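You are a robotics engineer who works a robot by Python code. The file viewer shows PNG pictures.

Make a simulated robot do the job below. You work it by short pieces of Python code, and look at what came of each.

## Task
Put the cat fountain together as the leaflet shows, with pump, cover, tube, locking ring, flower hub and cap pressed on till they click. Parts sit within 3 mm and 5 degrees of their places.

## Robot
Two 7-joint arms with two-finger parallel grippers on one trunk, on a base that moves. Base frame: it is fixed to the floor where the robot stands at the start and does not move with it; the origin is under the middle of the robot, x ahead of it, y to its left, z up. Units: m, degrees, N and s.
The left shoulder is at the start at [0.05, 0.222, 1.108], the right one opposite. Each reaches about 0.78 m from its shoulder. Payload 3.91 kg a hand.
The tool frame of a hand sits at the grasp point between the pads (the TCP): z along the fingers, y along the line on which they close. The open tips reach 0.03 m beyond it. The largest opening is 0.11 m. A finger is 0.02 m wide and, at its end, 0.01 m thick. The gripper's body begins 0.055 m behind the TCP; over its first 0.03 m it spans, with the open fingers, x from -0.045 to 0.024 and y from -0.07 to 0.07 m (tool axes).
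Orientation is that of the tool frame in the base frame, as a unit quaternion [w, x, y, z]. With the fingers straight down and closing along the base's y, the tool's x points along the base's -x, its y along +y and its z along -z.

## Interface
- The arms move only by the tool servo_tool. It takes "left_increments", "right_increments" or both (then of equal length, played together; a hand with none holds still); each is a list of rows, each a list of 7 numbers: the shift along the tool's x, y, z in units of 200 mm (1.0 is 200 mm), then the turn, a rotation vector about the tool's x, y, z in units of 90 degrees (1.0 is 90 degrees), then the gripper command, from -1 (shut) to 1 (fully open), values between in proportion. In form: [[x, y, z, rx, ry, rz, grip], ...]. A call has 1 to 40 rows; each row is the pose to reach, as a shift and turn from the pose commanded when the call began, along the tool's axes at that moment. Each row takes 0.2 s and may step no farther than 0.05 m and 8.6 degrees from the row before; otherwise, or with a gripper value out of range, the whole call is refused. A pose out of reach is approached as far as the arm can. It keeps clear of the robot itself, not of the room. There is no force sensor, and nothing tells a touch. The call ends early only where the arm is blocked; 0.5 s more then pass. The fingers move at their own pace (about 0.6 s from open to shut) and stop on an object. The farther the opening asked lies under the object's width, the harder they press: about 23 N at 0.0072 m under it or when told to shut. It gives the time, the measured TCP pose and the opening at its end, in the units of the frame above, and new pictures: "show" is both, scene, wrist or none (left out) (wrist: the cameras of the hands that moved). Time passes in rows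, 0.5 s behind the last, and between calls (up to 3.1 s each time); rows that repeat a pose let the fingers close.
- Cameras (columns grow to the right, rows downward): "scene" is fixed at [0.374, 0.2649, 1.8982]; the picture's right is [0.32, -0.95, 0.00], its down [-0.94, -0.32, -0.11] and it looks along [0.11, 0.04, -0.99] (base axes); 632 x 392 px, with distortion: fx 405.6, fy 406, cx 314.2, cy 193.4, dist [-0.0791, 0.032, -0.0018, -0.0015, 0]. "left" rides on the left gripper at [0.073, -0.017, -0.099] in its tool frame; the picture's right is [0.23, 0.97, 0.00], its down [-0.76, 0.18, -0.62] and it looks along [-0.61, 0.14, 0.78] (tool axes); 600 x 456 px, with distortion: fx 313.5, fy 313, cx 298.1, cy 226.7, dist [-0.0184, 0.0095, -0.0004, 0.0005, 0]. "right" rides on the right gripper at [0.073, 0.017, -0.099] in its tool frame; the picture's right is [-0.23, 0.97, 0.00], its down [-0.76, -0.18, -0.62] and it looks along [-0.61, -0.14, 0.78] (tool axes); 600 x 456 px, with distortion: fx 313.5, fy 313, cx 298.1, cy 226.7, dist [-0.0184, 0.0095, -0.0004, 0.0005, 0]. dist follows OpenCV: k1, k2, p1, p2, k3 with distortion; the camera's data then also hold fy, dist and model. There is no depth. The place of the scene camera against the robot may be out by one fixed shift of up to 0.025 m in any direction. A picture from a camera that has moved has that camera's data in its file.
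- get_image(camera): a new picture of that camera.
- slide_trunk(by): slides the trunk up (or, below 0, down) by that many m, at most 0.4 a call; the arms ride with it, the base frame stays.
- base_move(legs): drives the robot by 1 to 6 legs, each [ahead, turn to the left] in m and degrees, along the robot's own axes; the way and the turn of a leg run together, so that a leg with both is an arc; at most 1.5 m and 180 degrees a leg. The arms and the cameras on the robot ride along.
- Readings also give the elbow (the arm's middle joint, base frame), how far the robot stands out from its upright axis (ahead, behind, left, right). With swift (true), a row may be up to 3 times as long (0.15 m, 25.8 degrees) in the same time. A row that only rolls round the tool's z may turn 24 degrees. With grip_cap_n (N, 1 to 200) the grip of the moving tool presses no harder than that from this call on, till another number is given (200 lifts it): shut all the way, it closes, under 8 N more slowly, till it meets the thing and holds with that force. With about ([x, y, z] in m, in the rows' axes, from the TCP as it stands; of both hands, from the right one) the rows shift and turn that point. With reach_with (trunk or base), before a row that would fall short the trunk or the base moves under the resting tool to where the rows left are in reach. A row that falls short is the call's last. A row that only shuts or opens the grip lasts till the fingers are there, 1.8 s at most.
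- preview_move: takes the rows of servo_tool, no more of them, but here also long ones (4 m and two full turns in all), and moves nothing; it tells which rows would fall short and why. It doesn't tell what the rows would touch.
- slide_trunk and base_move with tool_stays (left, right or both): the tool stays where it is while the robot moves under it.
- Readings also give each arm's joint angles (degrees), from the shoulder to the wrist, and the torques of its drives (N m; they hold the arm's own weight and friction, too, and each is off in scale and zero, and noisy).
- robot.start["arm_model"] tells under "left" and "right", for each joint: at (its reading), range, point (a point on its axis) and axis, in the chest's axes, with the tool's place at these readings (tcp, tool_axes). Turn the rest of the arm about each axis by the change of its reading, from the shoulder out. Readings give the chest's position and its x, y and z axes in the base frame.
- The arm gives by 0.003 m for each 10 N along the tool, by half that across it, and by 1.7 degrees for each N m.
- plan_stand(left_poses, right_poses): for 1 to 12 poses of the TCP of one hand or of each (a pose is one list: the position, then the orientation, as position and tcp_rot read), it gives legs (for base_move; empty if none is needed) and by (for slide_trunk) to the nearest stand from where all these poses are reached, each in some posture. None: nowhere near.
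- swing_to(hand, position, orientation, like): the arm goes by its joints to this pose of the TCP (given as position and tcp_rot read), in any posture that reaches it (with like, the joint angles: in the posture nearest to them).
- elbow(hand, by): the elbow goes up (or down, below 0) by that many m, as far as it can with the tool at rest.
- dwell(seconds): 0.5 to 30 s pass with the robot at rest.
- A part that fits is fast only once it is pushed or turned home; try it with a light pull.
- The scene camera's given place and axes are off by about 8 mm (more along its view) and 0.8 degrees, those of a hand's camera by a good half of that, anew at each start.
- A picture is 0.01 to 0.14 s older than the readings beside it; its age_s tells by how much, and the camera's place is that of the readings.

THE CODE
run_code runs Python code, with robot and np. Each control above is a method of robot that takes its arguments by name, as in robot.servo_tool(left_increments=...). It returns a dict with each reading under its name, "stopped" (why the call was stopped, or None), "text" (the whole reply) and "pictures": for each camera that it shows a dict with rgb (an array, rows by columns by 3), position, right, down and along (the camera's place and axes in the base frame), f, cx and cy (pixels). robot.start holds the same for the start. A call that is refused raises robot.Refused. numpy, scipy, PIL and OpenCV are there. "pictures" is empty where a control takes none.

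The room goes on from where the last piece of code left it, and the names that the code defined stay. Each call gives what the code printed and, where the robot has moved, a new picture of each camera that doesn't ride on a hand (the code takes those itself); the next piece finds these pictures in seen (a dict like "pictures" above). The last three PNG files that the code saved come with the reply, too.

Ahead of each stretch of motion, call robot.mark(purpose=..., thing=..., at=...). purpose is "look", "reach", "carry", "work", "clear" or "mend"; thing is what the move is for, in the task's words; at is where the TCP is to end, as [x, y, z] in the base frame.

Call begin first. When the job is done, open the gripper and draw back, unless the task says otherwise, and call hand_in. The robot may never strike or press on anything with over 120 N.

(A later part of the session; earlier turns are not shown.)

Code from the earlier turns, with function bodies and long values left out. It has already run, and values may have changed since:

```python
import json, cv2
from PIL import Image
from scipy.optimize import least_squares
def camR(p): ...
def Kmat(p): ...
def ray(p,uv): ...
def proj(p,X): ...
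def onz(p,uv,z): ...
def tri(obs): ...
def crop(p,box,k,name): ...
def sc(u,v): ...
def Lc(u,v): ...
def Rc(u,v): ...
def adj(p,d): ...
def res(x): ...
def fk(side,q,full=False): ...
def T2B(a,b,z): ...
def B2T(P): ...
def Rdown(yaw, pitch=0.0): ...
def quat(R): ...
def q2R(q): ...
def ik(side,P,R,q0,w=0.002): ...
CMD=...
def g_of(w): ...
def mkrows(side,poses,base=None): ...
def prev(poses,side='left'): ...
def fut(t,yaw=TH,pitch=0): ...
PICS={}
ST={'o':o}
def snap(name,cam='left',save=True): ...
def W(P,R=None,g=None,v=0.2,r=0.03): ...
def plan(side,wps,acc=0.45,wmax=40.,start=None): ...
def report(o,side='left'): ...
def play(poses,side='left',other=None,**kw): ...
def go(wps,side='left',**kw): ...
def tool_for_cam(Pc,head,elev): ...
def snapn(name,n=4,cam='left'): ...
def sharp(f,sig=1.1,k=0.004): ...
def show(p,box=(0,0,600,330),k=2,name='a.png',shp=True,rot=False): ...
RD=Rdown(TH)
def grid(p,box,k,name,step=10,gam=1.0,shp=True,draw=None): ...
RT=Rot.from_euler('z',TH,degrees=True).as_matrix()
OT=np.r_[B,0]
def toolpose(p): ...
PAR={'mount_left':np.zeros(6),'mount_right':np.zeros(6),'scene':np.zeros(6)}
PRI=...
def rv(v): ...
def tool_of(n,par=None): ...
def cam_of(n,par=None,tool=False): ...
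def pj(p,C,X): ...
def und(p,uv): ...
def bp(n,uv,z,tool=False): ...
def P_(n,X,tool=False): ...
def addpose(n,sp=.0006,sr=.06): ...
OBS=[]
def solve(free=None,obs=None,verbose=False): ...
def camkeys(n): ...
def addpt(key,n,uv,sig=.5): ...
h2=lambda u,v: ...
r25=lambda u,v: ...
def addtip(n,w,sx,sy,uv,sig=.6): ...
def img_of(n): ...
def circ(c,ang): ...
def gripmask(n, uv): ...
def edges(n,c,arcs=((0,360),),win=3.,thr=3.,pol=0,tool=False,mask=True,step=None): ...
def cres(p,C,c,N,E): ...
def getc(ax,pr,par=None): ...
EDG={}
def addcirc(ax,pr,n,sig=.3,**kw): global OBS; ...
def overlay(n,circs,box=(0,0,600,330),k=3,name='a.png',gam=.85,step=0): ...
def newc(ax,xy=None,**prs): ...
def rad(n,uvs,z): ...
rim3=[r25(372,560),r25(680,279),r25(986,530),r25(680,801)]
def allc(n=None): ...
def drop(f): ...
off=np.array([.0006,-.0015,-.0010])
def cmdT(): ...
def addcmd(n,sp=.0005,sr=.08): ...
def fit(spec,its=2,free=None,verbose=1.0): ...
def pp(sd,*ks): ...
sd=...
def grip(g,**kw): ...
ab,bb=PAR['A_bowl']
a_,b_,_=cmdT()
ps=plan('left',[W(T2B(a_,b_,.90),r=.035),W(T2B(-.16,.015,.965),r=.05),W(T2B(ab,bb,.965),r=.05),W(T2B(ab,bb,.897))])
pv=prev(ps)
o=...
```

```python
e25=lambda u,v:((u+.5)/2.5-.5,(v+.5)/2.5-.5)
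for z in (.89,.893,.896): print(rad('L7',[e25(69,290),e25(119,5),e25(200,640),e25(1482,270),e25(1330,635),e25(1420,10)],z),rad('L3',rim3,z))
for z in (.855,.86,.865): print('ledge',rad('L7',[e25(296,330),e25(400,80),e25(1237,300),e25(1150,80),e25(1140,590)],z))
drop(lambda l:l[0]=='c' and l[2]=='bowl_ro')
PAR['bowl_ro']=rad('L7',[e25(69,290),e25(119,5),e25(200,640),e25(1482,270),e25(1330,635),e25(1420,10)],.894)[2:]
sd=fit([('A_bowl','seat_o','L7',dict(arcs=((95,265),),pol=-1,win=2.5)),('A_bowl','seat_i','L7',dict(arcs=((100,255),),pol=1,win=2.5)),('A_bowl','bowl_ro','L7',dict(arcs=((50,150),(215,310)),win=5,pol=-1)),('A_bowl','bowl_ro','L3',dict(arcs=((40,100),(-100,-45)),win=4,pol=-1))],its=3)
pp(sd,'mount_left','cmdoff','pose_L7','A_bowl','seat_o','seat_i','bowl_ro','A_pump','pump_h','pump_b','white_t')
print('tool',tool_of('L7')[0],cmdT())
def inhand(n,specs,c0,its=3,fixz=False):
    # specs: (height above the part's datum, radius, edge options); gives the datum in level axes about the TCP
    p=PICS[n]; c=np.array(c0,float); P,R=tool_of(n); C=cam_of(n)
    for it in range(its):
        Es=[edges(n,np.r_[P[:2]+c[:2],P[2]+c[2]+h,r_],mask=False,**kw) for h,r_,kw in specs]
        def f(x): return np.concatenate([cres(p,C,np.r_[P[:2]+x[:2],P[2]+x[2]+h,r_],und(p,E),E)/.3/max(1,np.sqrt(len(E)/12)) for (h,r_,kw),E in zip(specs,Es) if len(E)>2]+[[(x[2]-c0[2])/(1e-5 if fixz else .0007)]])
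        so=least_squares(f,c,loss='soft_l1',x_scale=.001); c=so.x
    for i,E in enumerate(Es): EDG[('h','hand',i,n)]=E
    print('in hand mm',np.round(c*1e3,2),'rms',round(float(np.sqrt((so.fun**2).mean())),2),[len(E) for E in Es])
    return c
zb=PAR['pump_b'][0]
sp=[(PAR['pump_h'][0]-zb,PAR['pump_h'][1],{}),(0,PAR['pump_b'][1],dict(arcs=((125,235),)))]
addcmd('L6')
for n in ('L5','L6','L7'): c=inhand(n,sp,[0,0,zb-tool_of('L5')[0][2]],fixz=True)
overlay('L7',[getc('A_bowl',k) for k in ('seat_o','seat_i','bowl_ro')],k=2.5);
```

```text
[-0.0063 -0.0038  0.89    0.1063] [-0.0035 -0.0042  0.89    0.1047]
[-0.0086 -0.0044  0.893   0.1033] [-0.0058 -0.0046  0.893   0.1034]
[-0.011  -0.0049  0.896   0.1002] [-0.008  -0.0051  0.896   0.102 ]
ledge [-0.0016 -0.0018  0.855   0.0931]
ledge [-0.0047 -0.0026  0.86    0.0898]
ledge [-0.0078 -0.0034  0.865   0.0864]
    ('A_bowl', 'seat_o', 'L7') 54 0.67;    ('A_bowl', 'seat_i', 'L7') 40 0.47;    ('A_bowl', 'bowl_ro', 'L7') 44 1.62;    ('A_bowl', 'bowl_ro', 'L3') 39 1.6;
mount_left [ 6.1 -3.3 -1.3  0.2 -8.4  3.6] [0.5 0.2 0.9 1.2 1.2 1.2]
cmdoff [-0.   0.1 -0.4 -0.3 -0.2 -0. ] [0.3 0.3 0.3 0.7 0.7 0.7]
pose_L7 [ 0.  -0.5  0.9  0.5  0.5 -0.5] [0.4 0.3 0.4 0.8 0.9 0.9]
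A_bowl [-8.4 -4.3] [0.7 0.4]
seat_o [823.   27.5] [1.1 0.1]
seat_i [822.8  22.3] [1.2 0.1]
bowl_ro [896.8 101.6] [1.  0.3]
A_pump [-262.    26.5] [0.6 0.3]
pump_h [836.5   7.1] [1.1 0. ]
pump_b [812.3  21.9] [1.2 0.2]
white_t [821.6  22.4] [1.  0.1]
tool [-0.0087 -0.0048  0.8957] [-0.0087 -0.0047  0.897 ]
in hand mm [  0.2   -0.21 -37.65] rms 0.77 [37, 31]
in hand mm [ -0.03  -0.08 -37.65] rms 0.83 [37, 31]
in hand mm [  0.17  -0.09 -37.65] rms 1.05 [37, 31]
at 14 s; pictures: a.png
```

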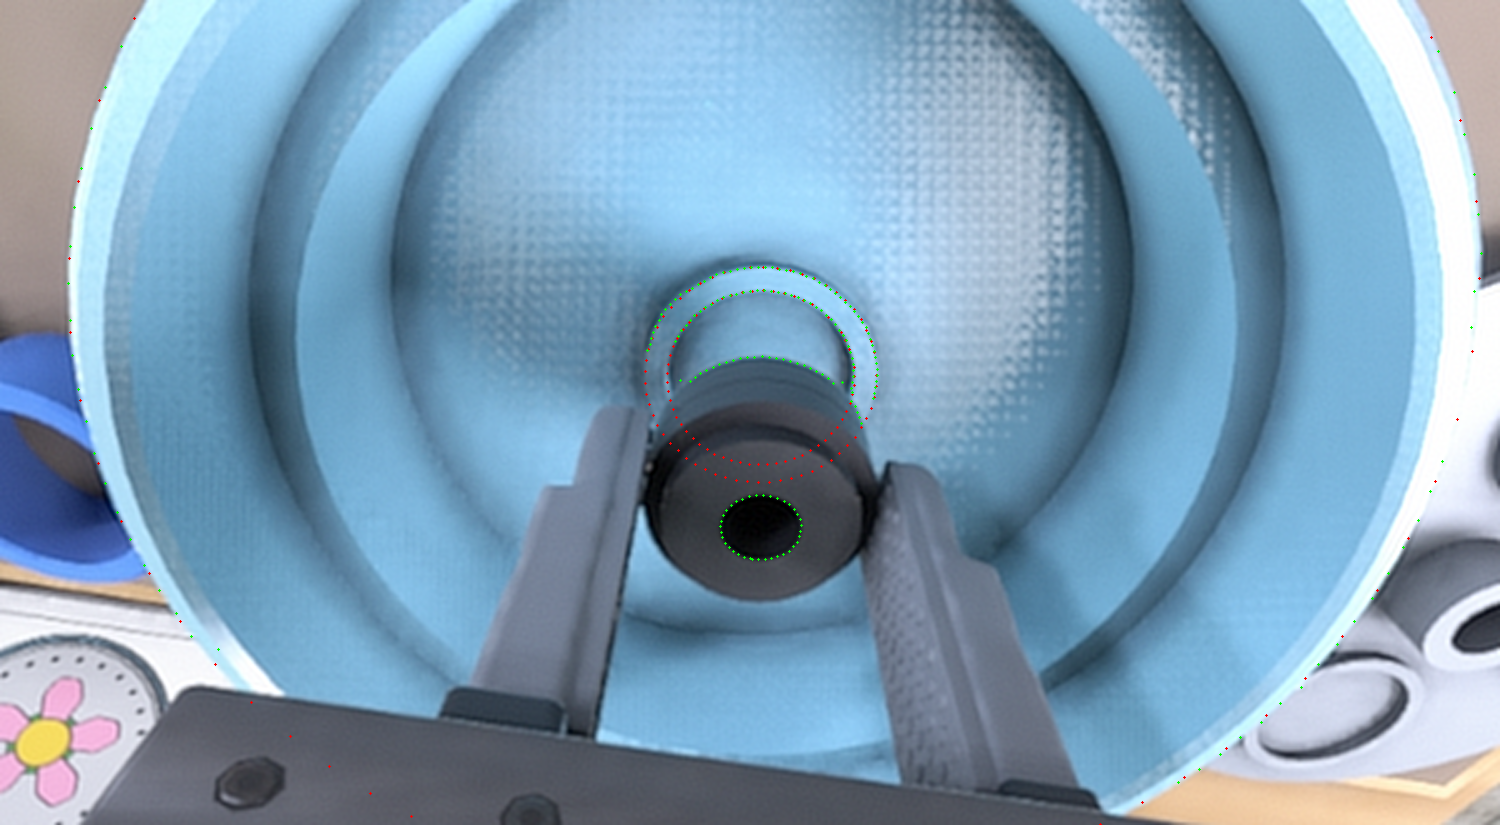

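```python
def shift(d,**kw):
    v=kw.pop('v',.08); g=kw.pop('g',None)
    return go([W(CMD['left'][0]+RT@np.array(d),v=v,g=g)],**kw)
P,_=tool_of('L7'); d=np.r_[PAR['A_bowl'],.8250]-(P+c); print(d)
o=shift(d)
p=snapn('L8',4); addcmd('L8')
sd=fit([('A_bowl','seat_o','L8',dict(arcs=((110,250),),pol=-1,win=2.5)),('A_bowl','bowl_ro','L8',dict(arcs=((50,150),(215,310)),win=5,pol=-1))])
pp(sd,'pose_L8','A_bowl','seat_o','seat_i')
c=inhand('L8',sp,c,fixz=True); print('pump',tool_of('L8')[0]+c)
overlay('L8',[getc('A_bowl',k) for k in ('seat_o','seat_i')],box=(220,110,390,260),k=8,gam=.7);
```

```text
[ 0.0002  0.0006 -0.0331]
t 14.9 stopped None | T [-0.0079 -0.003   0.8632] err mm [ 0.1  1.2 -0.7] deg [-0.09 -0.13  0.03] w 0.043
   q [28.7, 73.0, -22.4, 80.7, 74.0, -94.5, 31.9] tq [7.43, 11.51, 6.35, 1.8, 0.09, 0.07, -0.08] elbow [-0.27  0.13  1.03] chest z 1.1087
["left joints allow a turn about the tool's z of: [200.0, -140.0]"]
    ('A_bowl', 'seat_o', 'L8') 44 1.09;
pose_L8 [-0.3 -0.5 -0.7  0.6  0.2  0.1] [0.3 0.3 0.4 0.9 0.9 0.9]
A_bowl [-8.7 -4.3] [0.7 0.3]
seat_o [824.2  27.5] [1.1 0.1]
seat_i [823.9  22.2] [1.1 0.1]
in hand mm [ -0.71  -0.13 -37.65] rms 1.89 [37, 32]
pump [-0.0087 -0.0033  0.8244]
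at 15 s; pictures: scene, a.png
```

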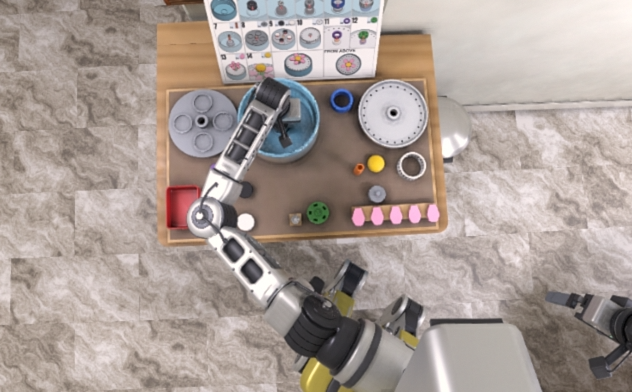

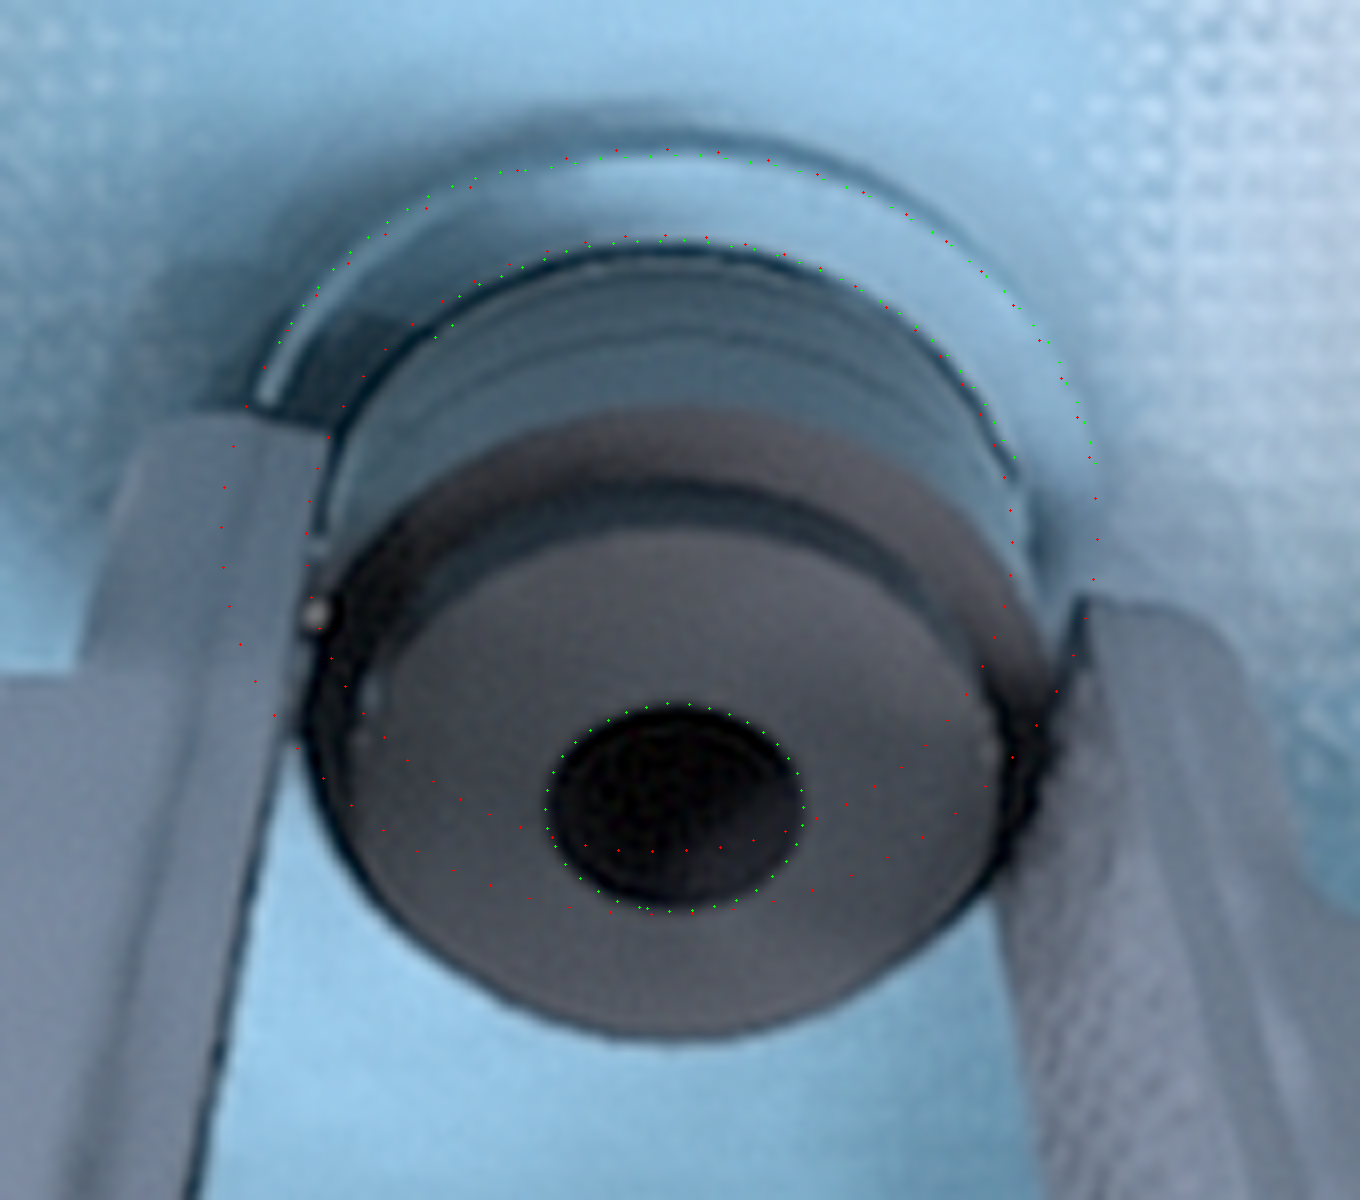

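```python
robot.mark(purpose='work',thing='pump',at=list(map(float,T2B(*PAR['A_bowl'],.855))))
C_=CMD['left'][0]
o=go([W(C_+RT@[0,-.0007,-.0004],v=.02,r=.0003),W(C_+RT@[0,-.0007,-.0135],v=.02)])
p=snapn('L9',3); addpose('L9')
sd=fit([('A_bowl','seat_o','L9',dict(arcs=((125,235),),pol=-1,win=3))],free=['pose_L9'])
print(tool_of('L9')[0],cmdT())
c9=inhand('L9',sp[:1],[0,-.0002,-.03765],fixz=True)
overlay('L9',[getc('A_bowl',k) for k in ('seat_o','seat_i')],box=(220,110,390,260),k=8,gam=.7);
```

```text
t 15.9 stopped None | T [-0.0081 -0.0031  0.8573] err mm [-0.3  1.8  6.9] deg [-0.05 -0.36 -0.08] w 0.043
   q [28.2, 72.6, -22.4, 80.4, 73.7, -93.7, 31.8] tq [3.33, 5.75, 2.23, 0.79, 0.07, 0.62, -0.05] elbow [-0.26  0.13  1.03] chest z 1.1091
["left joints allow a turn about the tool's z of: [200.0, -140.0]"]
    ('A_bowl', 'seat_o', 'L9') 37 1.11;
[-0.0076 -0.0032  0.8561] [-0.0085 -0.0048  0.8504]
in hand mm [  0.13  -0.09 -37.65] rms 0.36 [37]
at 16 s; pictures: scene, a.png
```

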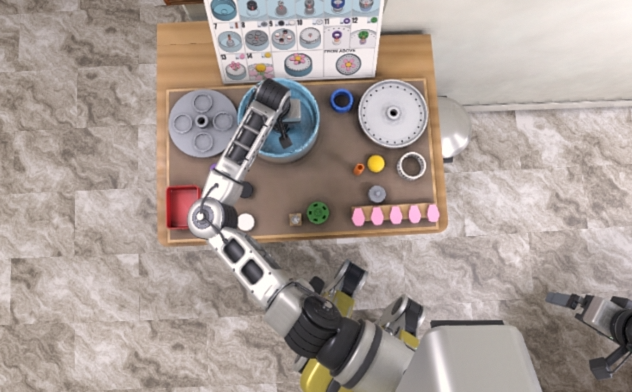

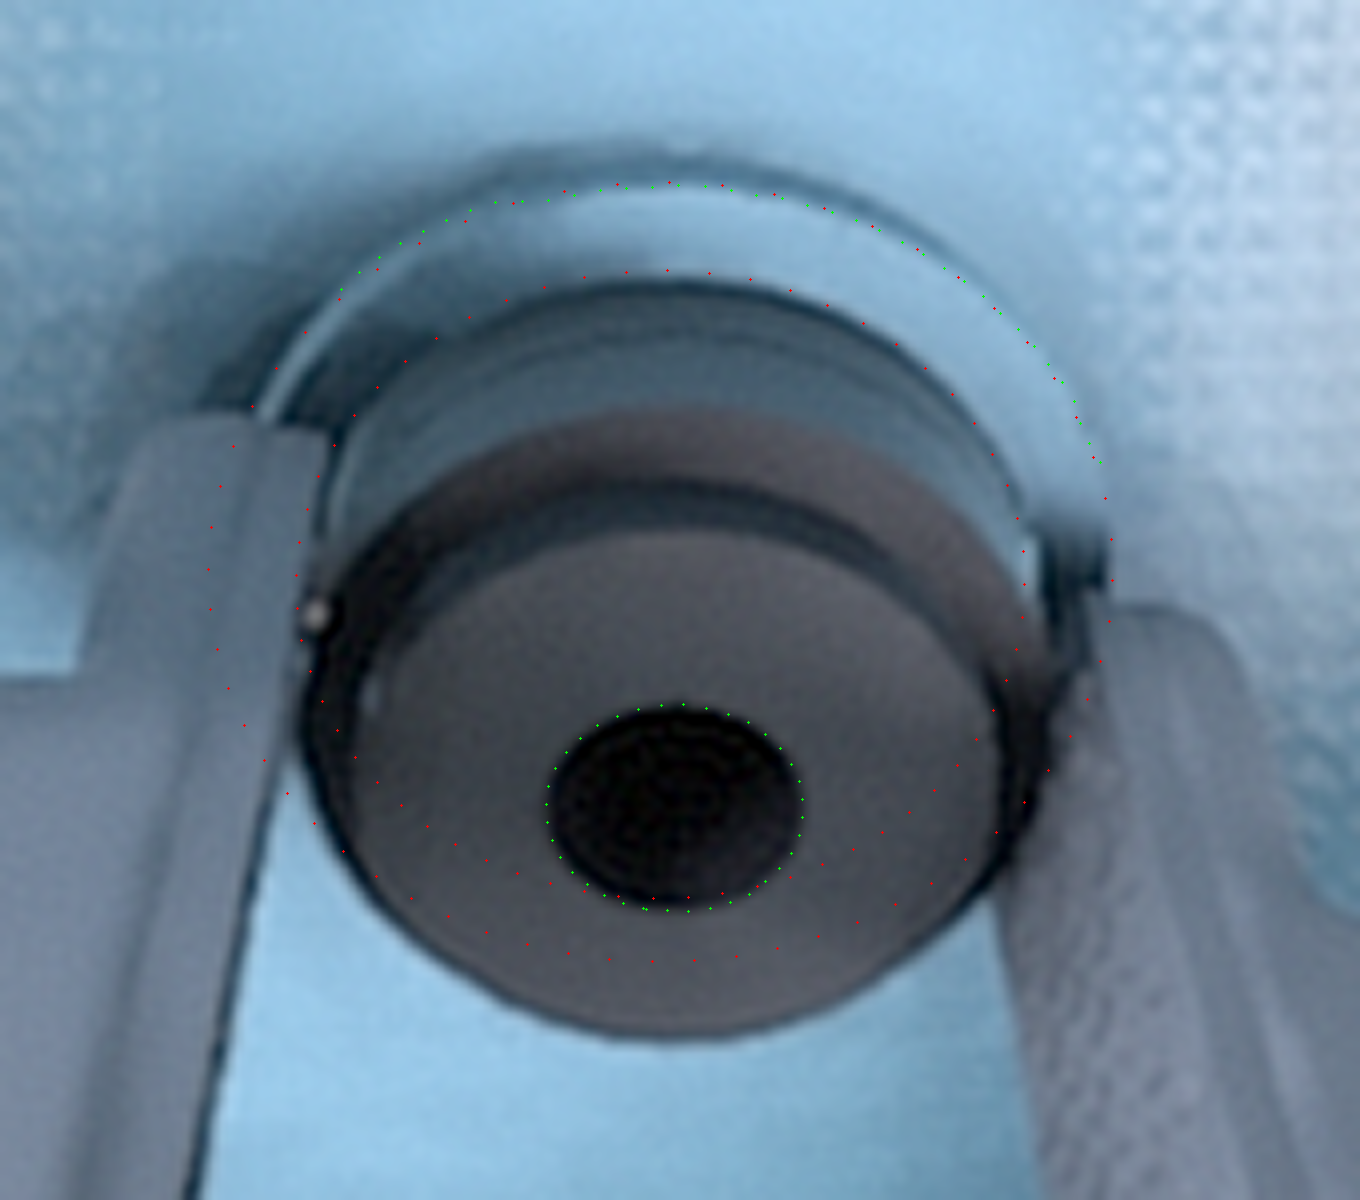

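```python
o=shift([0,.0003,.0098],v=.03)
p=snapn('L10',3); addpose('L10')
def flow(n1,n2,box,hp=6):
    x0,y0,x1,y1=box
    def pre(n):
        g=np.log(img_of(n).mean(2)+10).astype(np.float32); return (g-cv2.GaussianBlur(g,(0,0),hp))
    a,b=pre(n1),pre(n2); m=12
    X0,Y0=max(x0-m,0),max(y0-m,0)
    r=cv2.matchTemplate(b[Y0:y1+m,X0:x1+m],a[y0:y1,x0:x1],cv2.TM_CCOEFF_NORMED); j,i=np.unravel_index(r.argmax(),r.shape)
    f=lambda l,c,r_:.5*(l-r_)/(l-2*c+r_)
    di=f(*r[j,i-1:i+2]) if 0<i<r.shape[1]-1 else 0; dj=f(*r[j-1:j+2,i]) if 0<j<r.shape[0]-1 else 0
    return np.round([X0+i+di-x0,Y0+j+dj-y0,r.max()],2)
for nm,box in dict(ring=(270,124,345,139),hole=(282,192,326,228),bowlL=(20,150,70,200),blue=(0,150,20,215),leaf=(3,275,45,300),tray=(565,235,598,275)).items():
    print(nm,'L8->L9',flow('L8','L9',box),'L9->L10',flow('L9','L10',box))
Image.fromarray(np.vstack([grid(PICS[n],(0,60,600,330),2,None,step=0) for n in ('L9','L10')])).save('a.png')
```

```text
t 16.7 stopped None | T [-0.008  -0.0031  0.8574] err mm [-0.1  1.5 -2.8] deg [-0.18 -0.27 -0.08] w 0.043
   q [28.1, 72.9, -22.3, 80.8, 73.9, -93.9, 32.1] tq [9.21, 10.65, 6.96, 2.45, 0.3, 0.08, -0.13] elbow [-0.27  0.13  1.03] chest z 1.1081
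["left joints allow a turn about the tool's z of: [200.0, -140.0]"]
ring L8->L9 [0.5  3.84 0.99] L9->L10 [0.09 0.03 1.  ]
hole L8->L9 [-0.04  0.06  0.99] L9->L10 [-0.01 -0.01  0.99]
bowlL L8->L9 [-7.1   7.04  0.97] L9->L10 [-0.    0.01  0.99]
blue L8->L9 [0.   8.06 0.5 ] L9->L10 [0.   0.01 0.93]
leaf L8->L9 [0.73 5.4  0.27] L9->L10 [ 0.14 -0.13  0.91]
tray L8->L9 [0.06 6.14 0.18] L9->L10 [-6.19 -0.19  0.56]
at 17 s; pictures: scene, a.png
```

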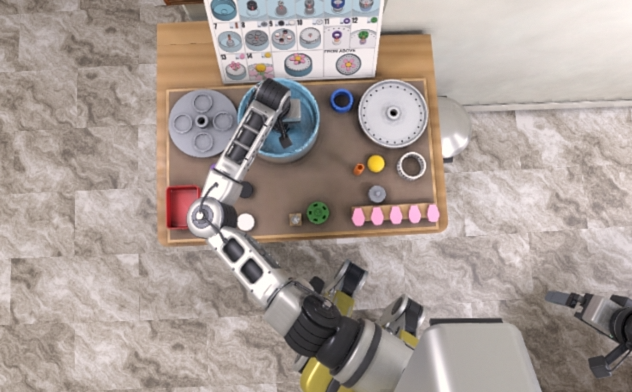

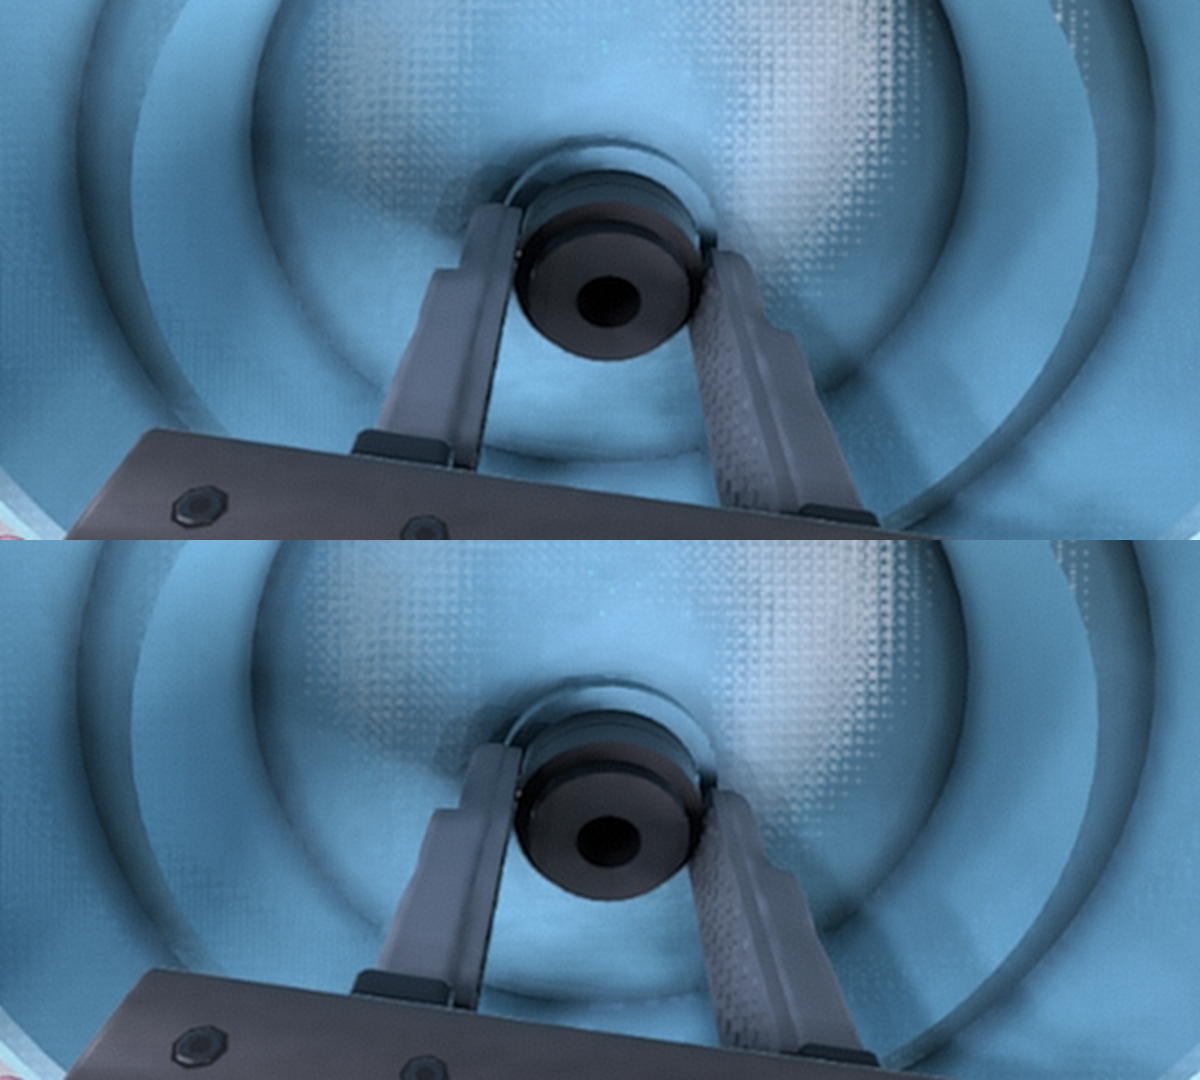

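```python
o=shift([0,0,.002],v=.03)
p=snapn('L11',3); addpose('L11')
for nm,box in dict(ring=(270,124,345,139),hole=(282,192,326,228),bowlL=(20,150,70,200),leaf=(0,315,14,332)).items():
    print(nm,'L10->L11',flow('L10','L11',box))
print([toolpose(PICS[n])[0] for n in ('L8','L9','L10','L11')])
Image.fromarray(np.hstack([grid(PICS[n],(0,290,60,350),8,None,step=10) for n in ('L9','L10','L11')])).save('a.png')
```

```text
t 17.1 stopped None | T [-0.008  -0.0031  0.8574] err mm [-0.1  1.5 -4.8] deg [-0.07 -0.25 -0.08] w 0.043
   q [28.1, 72.9, -22.3, 80.8, 74.0, -94.0, 32.1] tq [10.9, 13.23, 8.64, 2.87, 0.25, -0.12, -0.1] elbow [-0.27  0.13  1.03] chest z 1.1082
["left joints allow a turn about the tool's z of: [200.0, -140.0]"]
ring L10->L11 [0.07 0.02 1.  ]
hole L10->L11 [-0.   -0.03  1.  ]
bowlL L10->L11 [ 0.03 -0.13  0.99]
leaf L10->L11 [0.   0.15 0.99]
[array([-0.0077, -0.0028,  0.8627]), array([-0.0077, -0.0037,  0.857 ]), array([-0.0076, -0.0037,  0.8571]), array([-0.0081, -0.0031,  0.8582])]
at 17 s; pictures: scene, a.png
```

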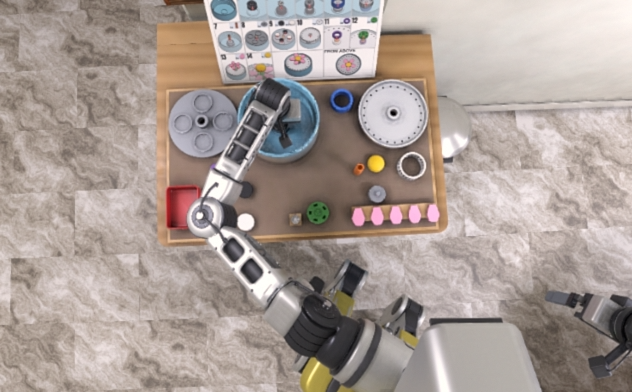

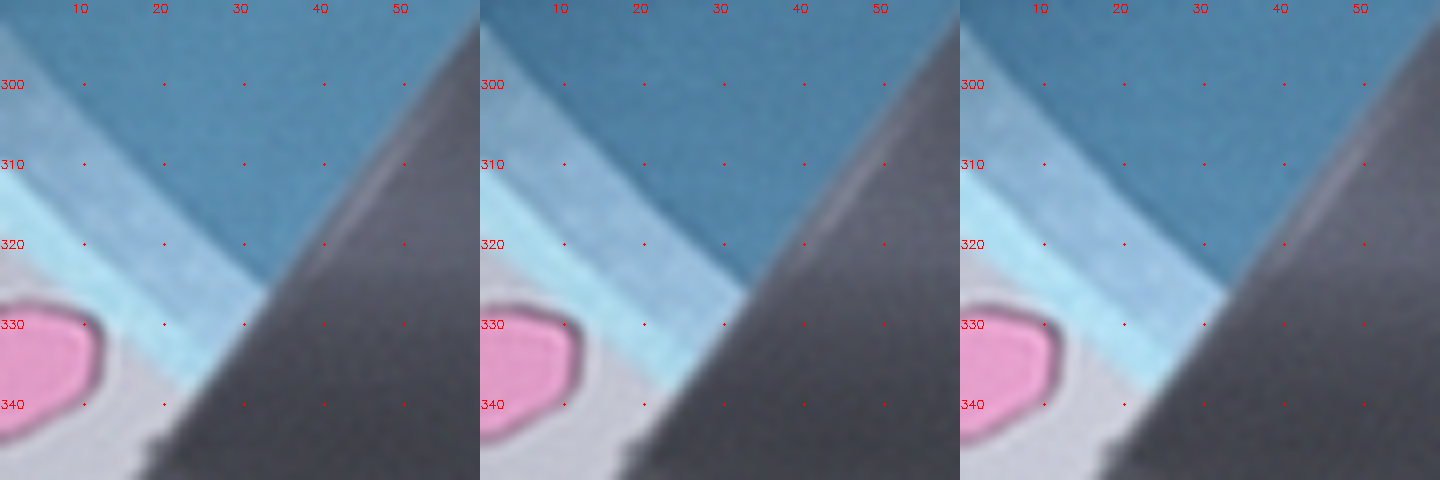

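```python
a=grid(PICS['L4'],(160,85,235,165),9,None,gam=1.3); b=grid(PICS['L5'],(135,120,220,215),8,None,gam=1.3)
Image.fromarray(np.hstack([np.pad(a,((0,40),(0,0),(0,0))),b])).save('a.png')
def triT(obs):
    A=np.zeros((3,3)); b=np.zeros(3)
    for n,uv in obs:
        C=cam_of(n); d=(und(PICS[n],[uv])@C[1].T)[0]; d/=np.linalg.norm(d); M=np.eye(3)-np.outer(d,d); A+=M; b+=M@C[0]
    X=np.linalg.solve(A,b); return X,[np.round(P_(n,X)[0]-uv,1).tolist() for n,uv in obs]
print(PAR['imp'])
```

```text
[-0.2613 -0.0333  0.8374]
at 17 s; pictures: a.png
```

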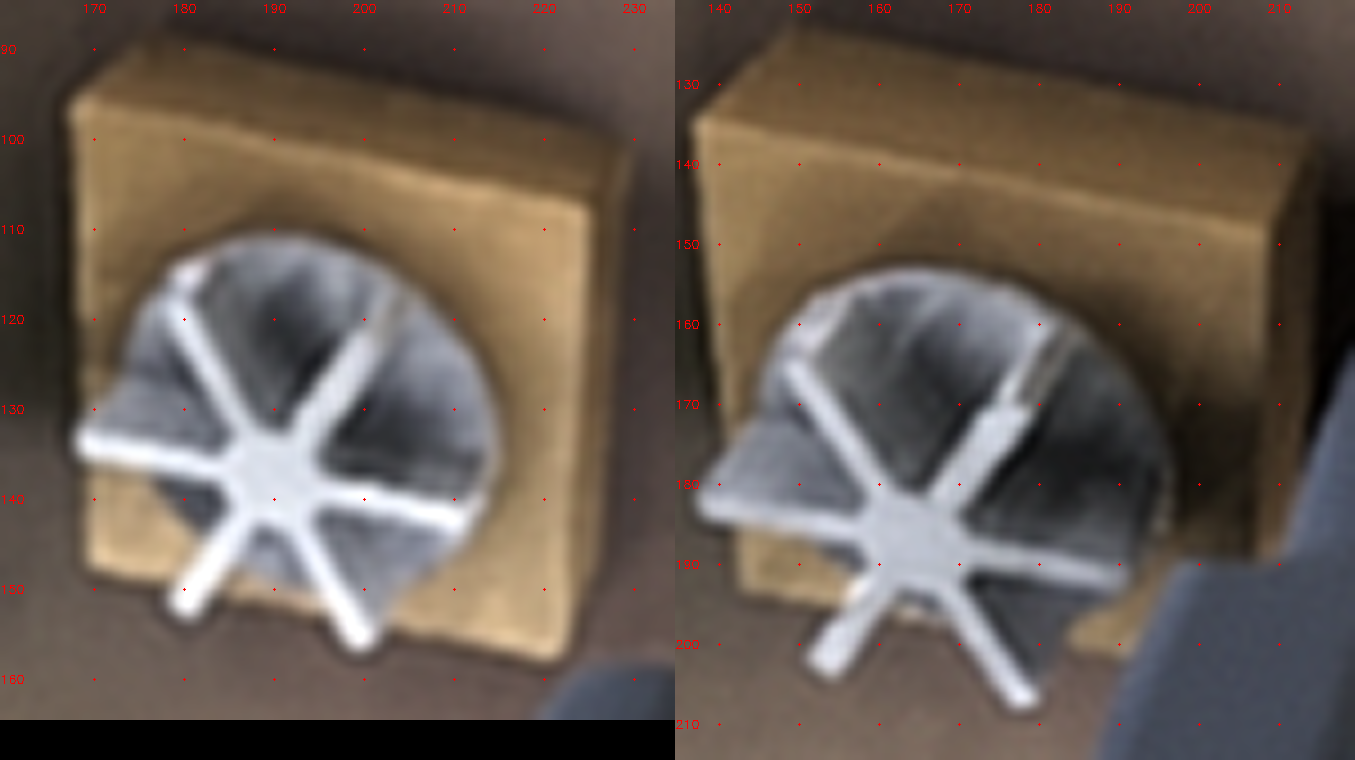

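```python
print('centre',triT([('L4',(190,138.2)),('L5',(164.3,187.6)),('L1',h2(587,34))]))
for u4,u5 in [((168,133.3),(137.3,182.5)),((211.7,142.5),(191,191.8)),((200.3,156.7),(178.5,208)),((179.3,152.8),(152.5,203.7)),((178.7,117.3),(148.5,164))]:
    print('tip',triT([('L4',u4),('L5',u5)]),bp('L5',[u5],.838))
for u4,u5,u1 in [((167.3,96),(136.8,134.3),h2(545,10)),((169,147.7),(142.5,193.2),h2(570,79))]:
    print('block',triT([('L4',u4),('L5',u5),('L1',u1)]))
print('block',triT([('L4',(225,107)),('L5',(208.5,148.3))]),triT([('L4',(222.5,158)),('L1',h2(628,49))]))
for z in (.826,.828,.830,.832):
    print(z,rad('L4',[(174,122),(190,110.3),(215,133),(205,148)],z),rad('L5',[(145.5,168),(165,152.8),(196.5,178)],z))
print('foot',bp('L5',[(149,123)],.812),bp('L5',[(215.5,136)],.812))
```

```text
centre (array([-0.2611, -0.0334,  0.8371]), [[-0.1, 0.3], [0.7, 0.0], [-0.3, -0.1]])
tip (array([-0.2622, -0.0441,  0.8386]), [[0.1, 0.1], [-0.2, -0.1]]) [[-0.2617 -0.0443  0.838 ]]
tip (array([-0.2616, -0.0223,  0.8374]), [[-0.5, -0.2], [0.6, 0.3]]) [[-0.2621 -0.0224  0.838 ]]
tip (array([-0.2521, -0.0277,  0.8378]), [[-0.1, -0.1], [0.2, 0.1]]) [[-0.2523 -0.0277  0.838 ]]
tip (array([-0.252 , -0.0388,  0.8379]), [[-0.1, -0.0], [0.1, 0.0]]) [[-0.2521 -0.0388  0.838 ]]
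tip (array([-0.2721, -0.0386,  0.8389]), [[-0.2, -0.1], [0.3, 0.2]]) [[-0.2716 -0.0391  0.838 ]]
block (array([-0.2759, -0.0485,  0.824 ]), [[0.4, 0.1], [0.4, 0.6], [-0.5, -0.1]])
block (array([-0.2462, -0.0486,  0.8242]), [[0.2, 0.1], [0.3, 0.1], [-0.2, -0.0]])
block (array([-0.2777, -0.0184,  0.8265]), [[-0.0, -0.0], [0.1, 0.0]]) (array([-0.2473, -0.0179,  0.8254]), [[-0.4, -0.2], [0.3, -0.0]])
0.826 [-0.2609 -0.034   0.826   0.0112] [-0.2602 -0.0343  0.826   0.0113]
0.828 [-0.2618 -0.0335  0.828   0.0111] [-0.2615 -0.0337  0.828   0.0111]
0.83 [-0.2628 -0.033   0.83    0.0109] [-0.2628 -0.033   0.83    0.0109]
0.832 [-0.2637 -0.0325  0.832   0.0108] [-0.2641 -0.0323  0.832   0.0107]
foot [[-0.2767 -0.0481  0.812 ]] [[-0.2771 -0.0185  0.812 ]]
at 17 s; pictures: none, as the robot has not moved
```

```python
robot.mark(purpose='clear',thing='pump',at=list(map(float,CMD['left'][0]+[0,0,.04])))
o=grip(g_of(.056))
o=robot.slide_trunk(by=.04); ST['o']=o
for sd_ in CMD: CMD[sd_][0]=CMD[sd_][0]+np.array([0,0,.04])
report(o); print(o['chest position'],o['robot x, y, heading'],o['chest axes'])
p=snapn('L12',4); addpose('L12')
newc('A_axis',PAR['A_bowl'],pumpin_h=(.8565-.03765+PAR['pump_h'][0]-zb,PAR['pump_h'][1]))
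overlay('L12',[getc('A_bowl',k) for k in ('seat_o','seat_i')]+[getc('A_bowl','pumpin_h')],box=(220,80,390,230),k=8,gam=.7);
```

```text
t 18.0 stopped None | T [-0.0079 -0.0035  0.8621] err mm [ 0.1  1.2 -0.1] deg [ 0.06 -0.34 -0.08] w 0.0562
   q [28.5, 72.9, -22.3, 80.8, 74.0, -94.4, 32.0] tq [6.88, 10.4, 6.01, 1.81, 0.03, -0.05, -0.07] elbow [-0.26  0.13  1.04] chest z 1.1084
["left joints allow a turn about the tool's z of: [200.0, -140.0]"]
t 19.1 stopped None | T [-0.0087 -0.0042  0.9015] err mm [-0.4  0.2 -0.7] deg [-0.07 -0.25 -0.08] w 0.0562
   q [29.4, 73.5, -23.5, 81.0, 74.8, -94.3, 32.3] tq [7.89, 11.3, 6.3, 1.89, 0.05, -0.07, -0.08] elbow [-0.26  0.14  1.08] chest z 1.1468
[0.1296, -0.0045, 1.1468] [0.1303, -0.0048, -13.0] [[0.9741, -0.2261, 0.0], [0.2261, 0.9741, 0.0], [0.0, 0.0, 1.0]]
at 19 s; pictures: scene, a.png
```

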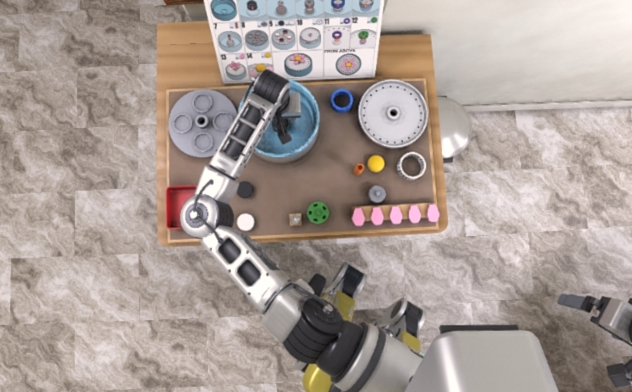

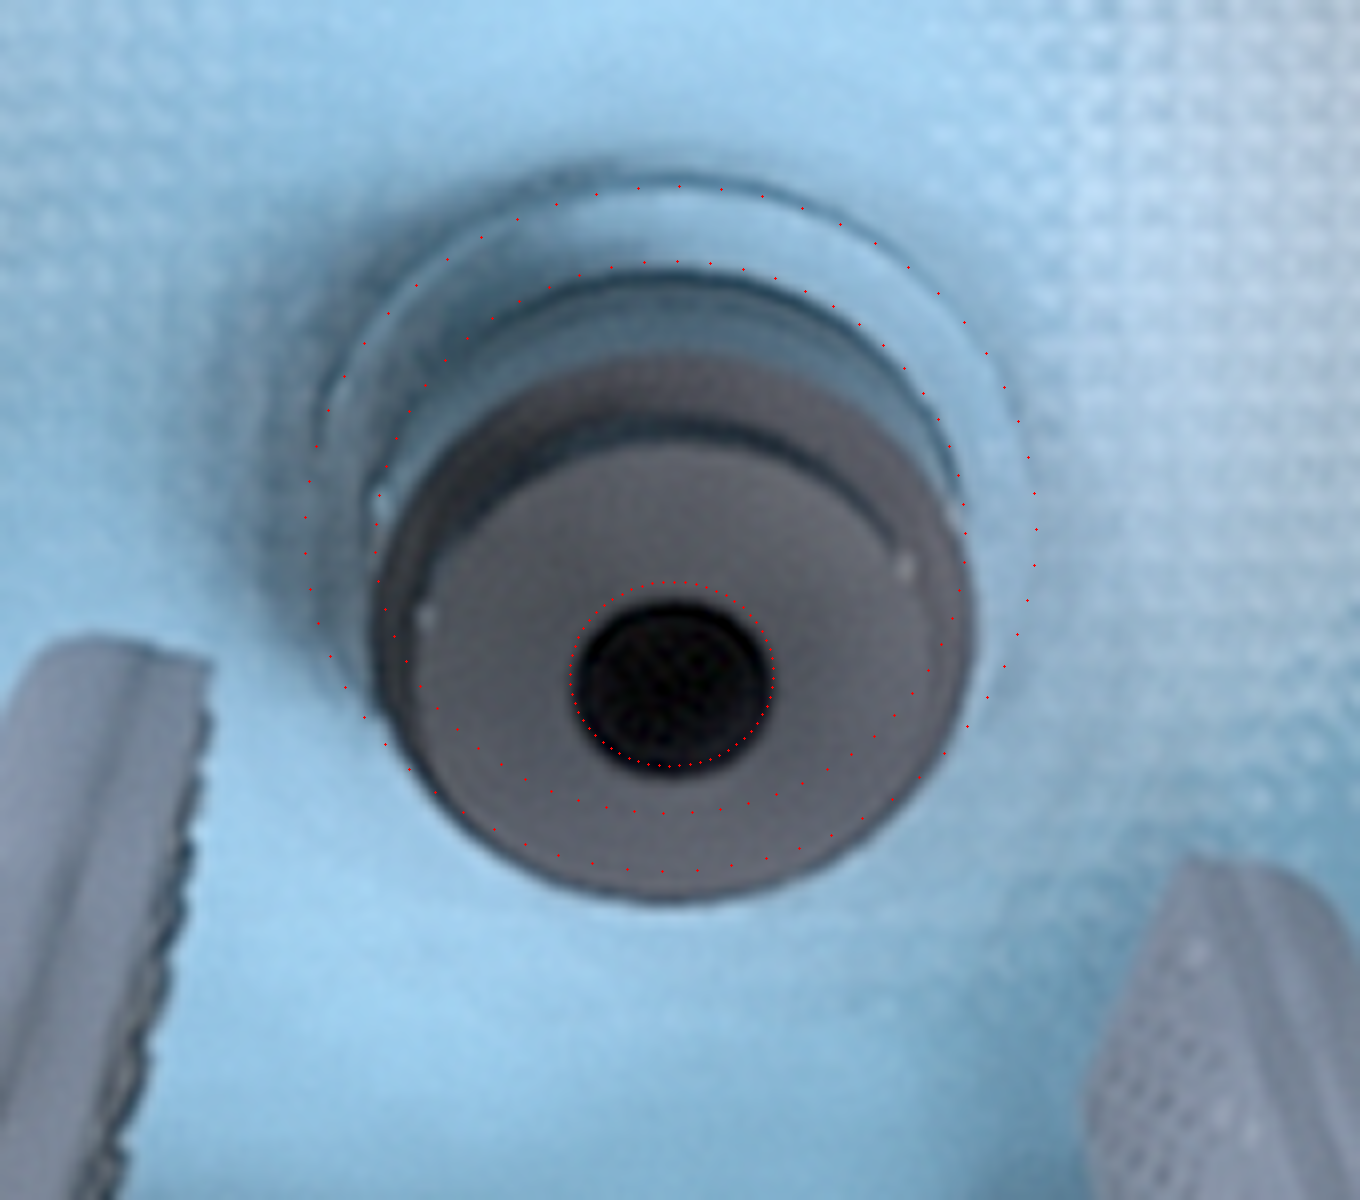

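```python
def tie(k1,i1,k2,i2,d=0.,sig=.00005):
    OBS.append(([k1,k2],lambda par:np.array([(par[k1][i1]-par[k2][i2]-d)/sig]),('tie',k1,k2,i1)))
tie('pumpin_h',1,'pump_h',1)
sd=fit([('A_bowl','pumpin_h','L12',{}),('A_bowl','pumpin_h','L9',dict(mask=False)),('A_bowl','seat_o','L12',dict(arcs=((110,250),),pol=-1,win=2)),('A_bowl','bowl_ro','L12',dict(arcs=((50,150),(215,310)),win=5,pol=-1))])
pp(sd,'mount_left','A_bowl','pumpin_h','seat_o','bowl_ro','pose_L12','pose_L9','pump_h','pump_b','cmdoff')
def route(pts_,R=None,g=None,v=.2,vend=None,r=.04):
    wp=[W(T2B(*q),R,g,v=v,r=r) for q in pts_]
    if vend: wp[-1]['v']=vend
    return wp
def run(wps,**kw):
    ps=plan('left',wps); pv=prev(ps[:40])
    if not pv.startswith('every'): print(pv); raise RuntimeError('preview')
    return play(ps,**kw)
ia,ib=-.2618,-.0333; a_,b_,_=cmdT()
robot.mark(purpose='reach',thing='impeller',at=list(map(float,T2B(ia,ib,.857))))
o=run([W(T2B(a_,b_,.955),r=.03),W(T2B(-.14,-.02,.955),g=g_of(.04),r=.05),W(T2B(ia+.004,ib,.90),g=g_of(.036),r=.025),W(T2B(ia,ib,.8575),v=.1)])
p=snapn('L13',4); addcmd('L13')
overlay('L13',[np.array([ia,ib,.838,.011]),np.array([ia,ib,.828,.011]),getc('A_hub','hub_t'),getc('A_w2','white_t')],k=2.5);
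```

```text
('A_bowl', 'pumpin_h', 'L12') 31 0.25;    ('A_bowl', 'pumpin_h', 'L9') 37 0.39;    ('A_bowl', 'seat_o', 'L12') 41 1.58;    ('A_bowl', 'bowl_ro', 'L12') 44 2.51;
mount_left [ 6.  -3.4 -1.1  0.  -7.1  4.2] [0.5 0.2 0.9 1.1 1.1 1.1]
A_bowl [-8.  -4.1] [0.6 0.3]
pumpin_h [844.2   7.1] [1. 0.]
seat_o [823.   27.5] [1.  0.1]
bowl_ro [896.6 101.6] [1.  0.2]
pose_L12 [-0.3 -0.1  0.7  0.8  0.3  0. ] [0.3 0.2 0.3 0.9 1.  1. ]
pose_L9 [-0.4 -0.2  0.4  0.4  0.3 -0. ] [0.3 0.2 0.4 1.  1.  1. ]
pump_h [836.    7.1] [1.1 0. ]
pump_b [811.8  21.9] [1.2 0.1]
cmdoff [ 0.2  0.3 -0.5 -1.  -0.6  0. ] [0.3 0.3 0.3 0.6 0.6 0.6]
t 22.0 stopped None | T [-0.2616 -0.034   0.8578] err mm [ 0.4 -0.6  0.3] deg [ 0.23  0.04 -0.08] w 0.0368
   q [15.1, 110.6, -55.2, 140.5, 71.5, -50.4, 78.9] tq [2.4, 9.04, 3.52, 1.19, -0.02, 0.05, -0.07] elbow [-0.33  0.18  1.23] chest z 1.1468
["left joints allow a turn about the tool's z of: [320.0, -90.0]"]
at 22 s; pictures: scene, a.png
```

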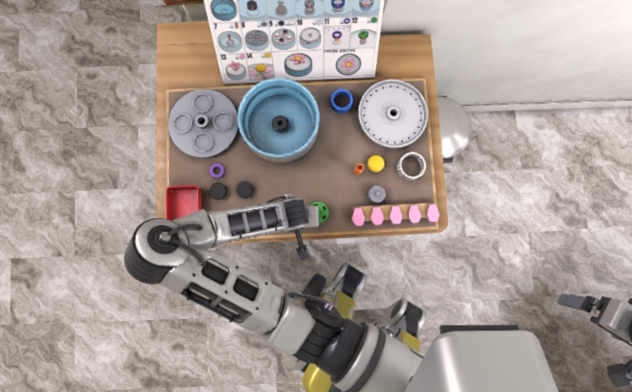

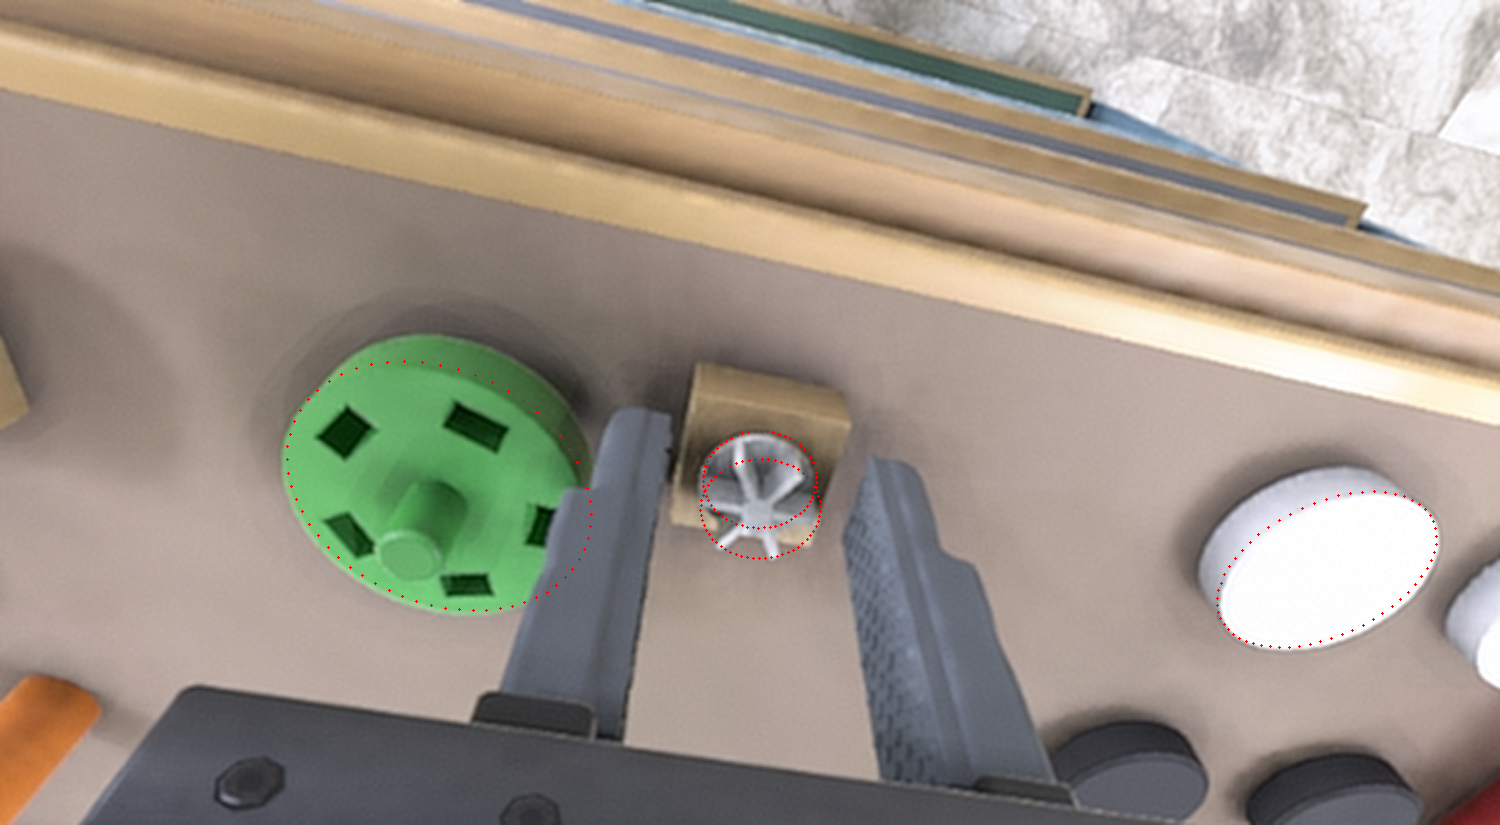

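```python
sd=fit([('A_hub','hub_t','L13',dict(arcs=((-120,-50),))),('A_w2','white_t','L13',dict(pol=-1,win=4))],free=['pose_L13'])
addpt('imp','L5',(164.3,187.6),.4)
print('tool',tool_of('L13')[0],cmdT(),'imp',bp('L13',[e25(757,511)],.838))
P,_=tool_of('L13'); d=bp('L13',[e25(757,511)],.838)[0]-P; print(d)
o=play([(CMD['left'][0]+RT@[0,.0004,-.0007],RD,g_of(.03)),(CMD['left'][0]+RT@[0,.0004,-.0007],RD,-1.),(CMD['left'][0]+RT@[0,.0004,-.0007],RD,-1.)])
p=snapn('L14',3); addcmd('L14')
assert 0.016<o['left_width']<0.025
ab,bb=PAR['A_bowl']; a_,b_,_=cmdT()
robot.mark(purpose='carry',thing='impeller',at=list(map(float,T2B(ab,bb,.877))))
o=run([W(T2B(a_,b_,.895),v=.08,r=.018),W(T2B(-.17,-.025,.965),r=.05),W(T2B(ab,bb,.965),r=.045),W(T2B(ab,bb,.903))])
p=snapn('L15',4); addcmd('L15')
Image.fromarray(np.hstack([grid(PICS['L14'],(250,130,360,240),7,None,gam=1.),grid(PICS['L15'],(250,130,360,240),7,None,gam=.8,draw=[(P_('L15',circ(getc('A_bowl','pumpin_h'),np.arange(0,360,10.))),(255,0,0))])])).save('a.png')
```

```text
('A_hub', 'hub_t', 'L13') 24 0.81;    ('A_w2', 'white_t', 'L13') 95 0.47;
tool [-0.2619 -0.0331  0.8561] [-0.2618 -0.0333  0.8575] imp [[-0.2623 -0.0338  0.838 ]]
[-0.0004 -0.0007 -0.0181]
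t 23.2 stopped None | T [-0.2616 -0.0339  0.8577] err mm [ 0.5 -0.8  0.9] deg [ 0.23  0.04 -0.08] w 0.021
   q [15.1, 110.6, -55.3, 140.5, 71.5, -50.3, 78.9] tq [2.68, 8.84, 3.78, 1.55, 0.02, 0.01, -0.06] elbow [-0.32  0.17  1.23] chest z 1.1468
["left joints allow a turn about the tool's z of: [320.0, -90.0]"]
t 26.3 stopped None | T [-0.0088 -0.0032  0.9009] err mm [-1.   0.5 -2.1] deg [ 0.23  0.04 -0.08] w 0.021
   q [26.3, 70.8, -17.5, 80.9, 71.2, -97.0, 31.4] tq [7.37, 11.45, 6.19, 2.2, 0.05, 0.06, -0.03] elbow [-0.27  0.13  1.06] chest z 1.1482
["left joints allow a turn about the tool's z of: [200.0, -150.0]"]
at 26 s; pictures: scene, a.png
```

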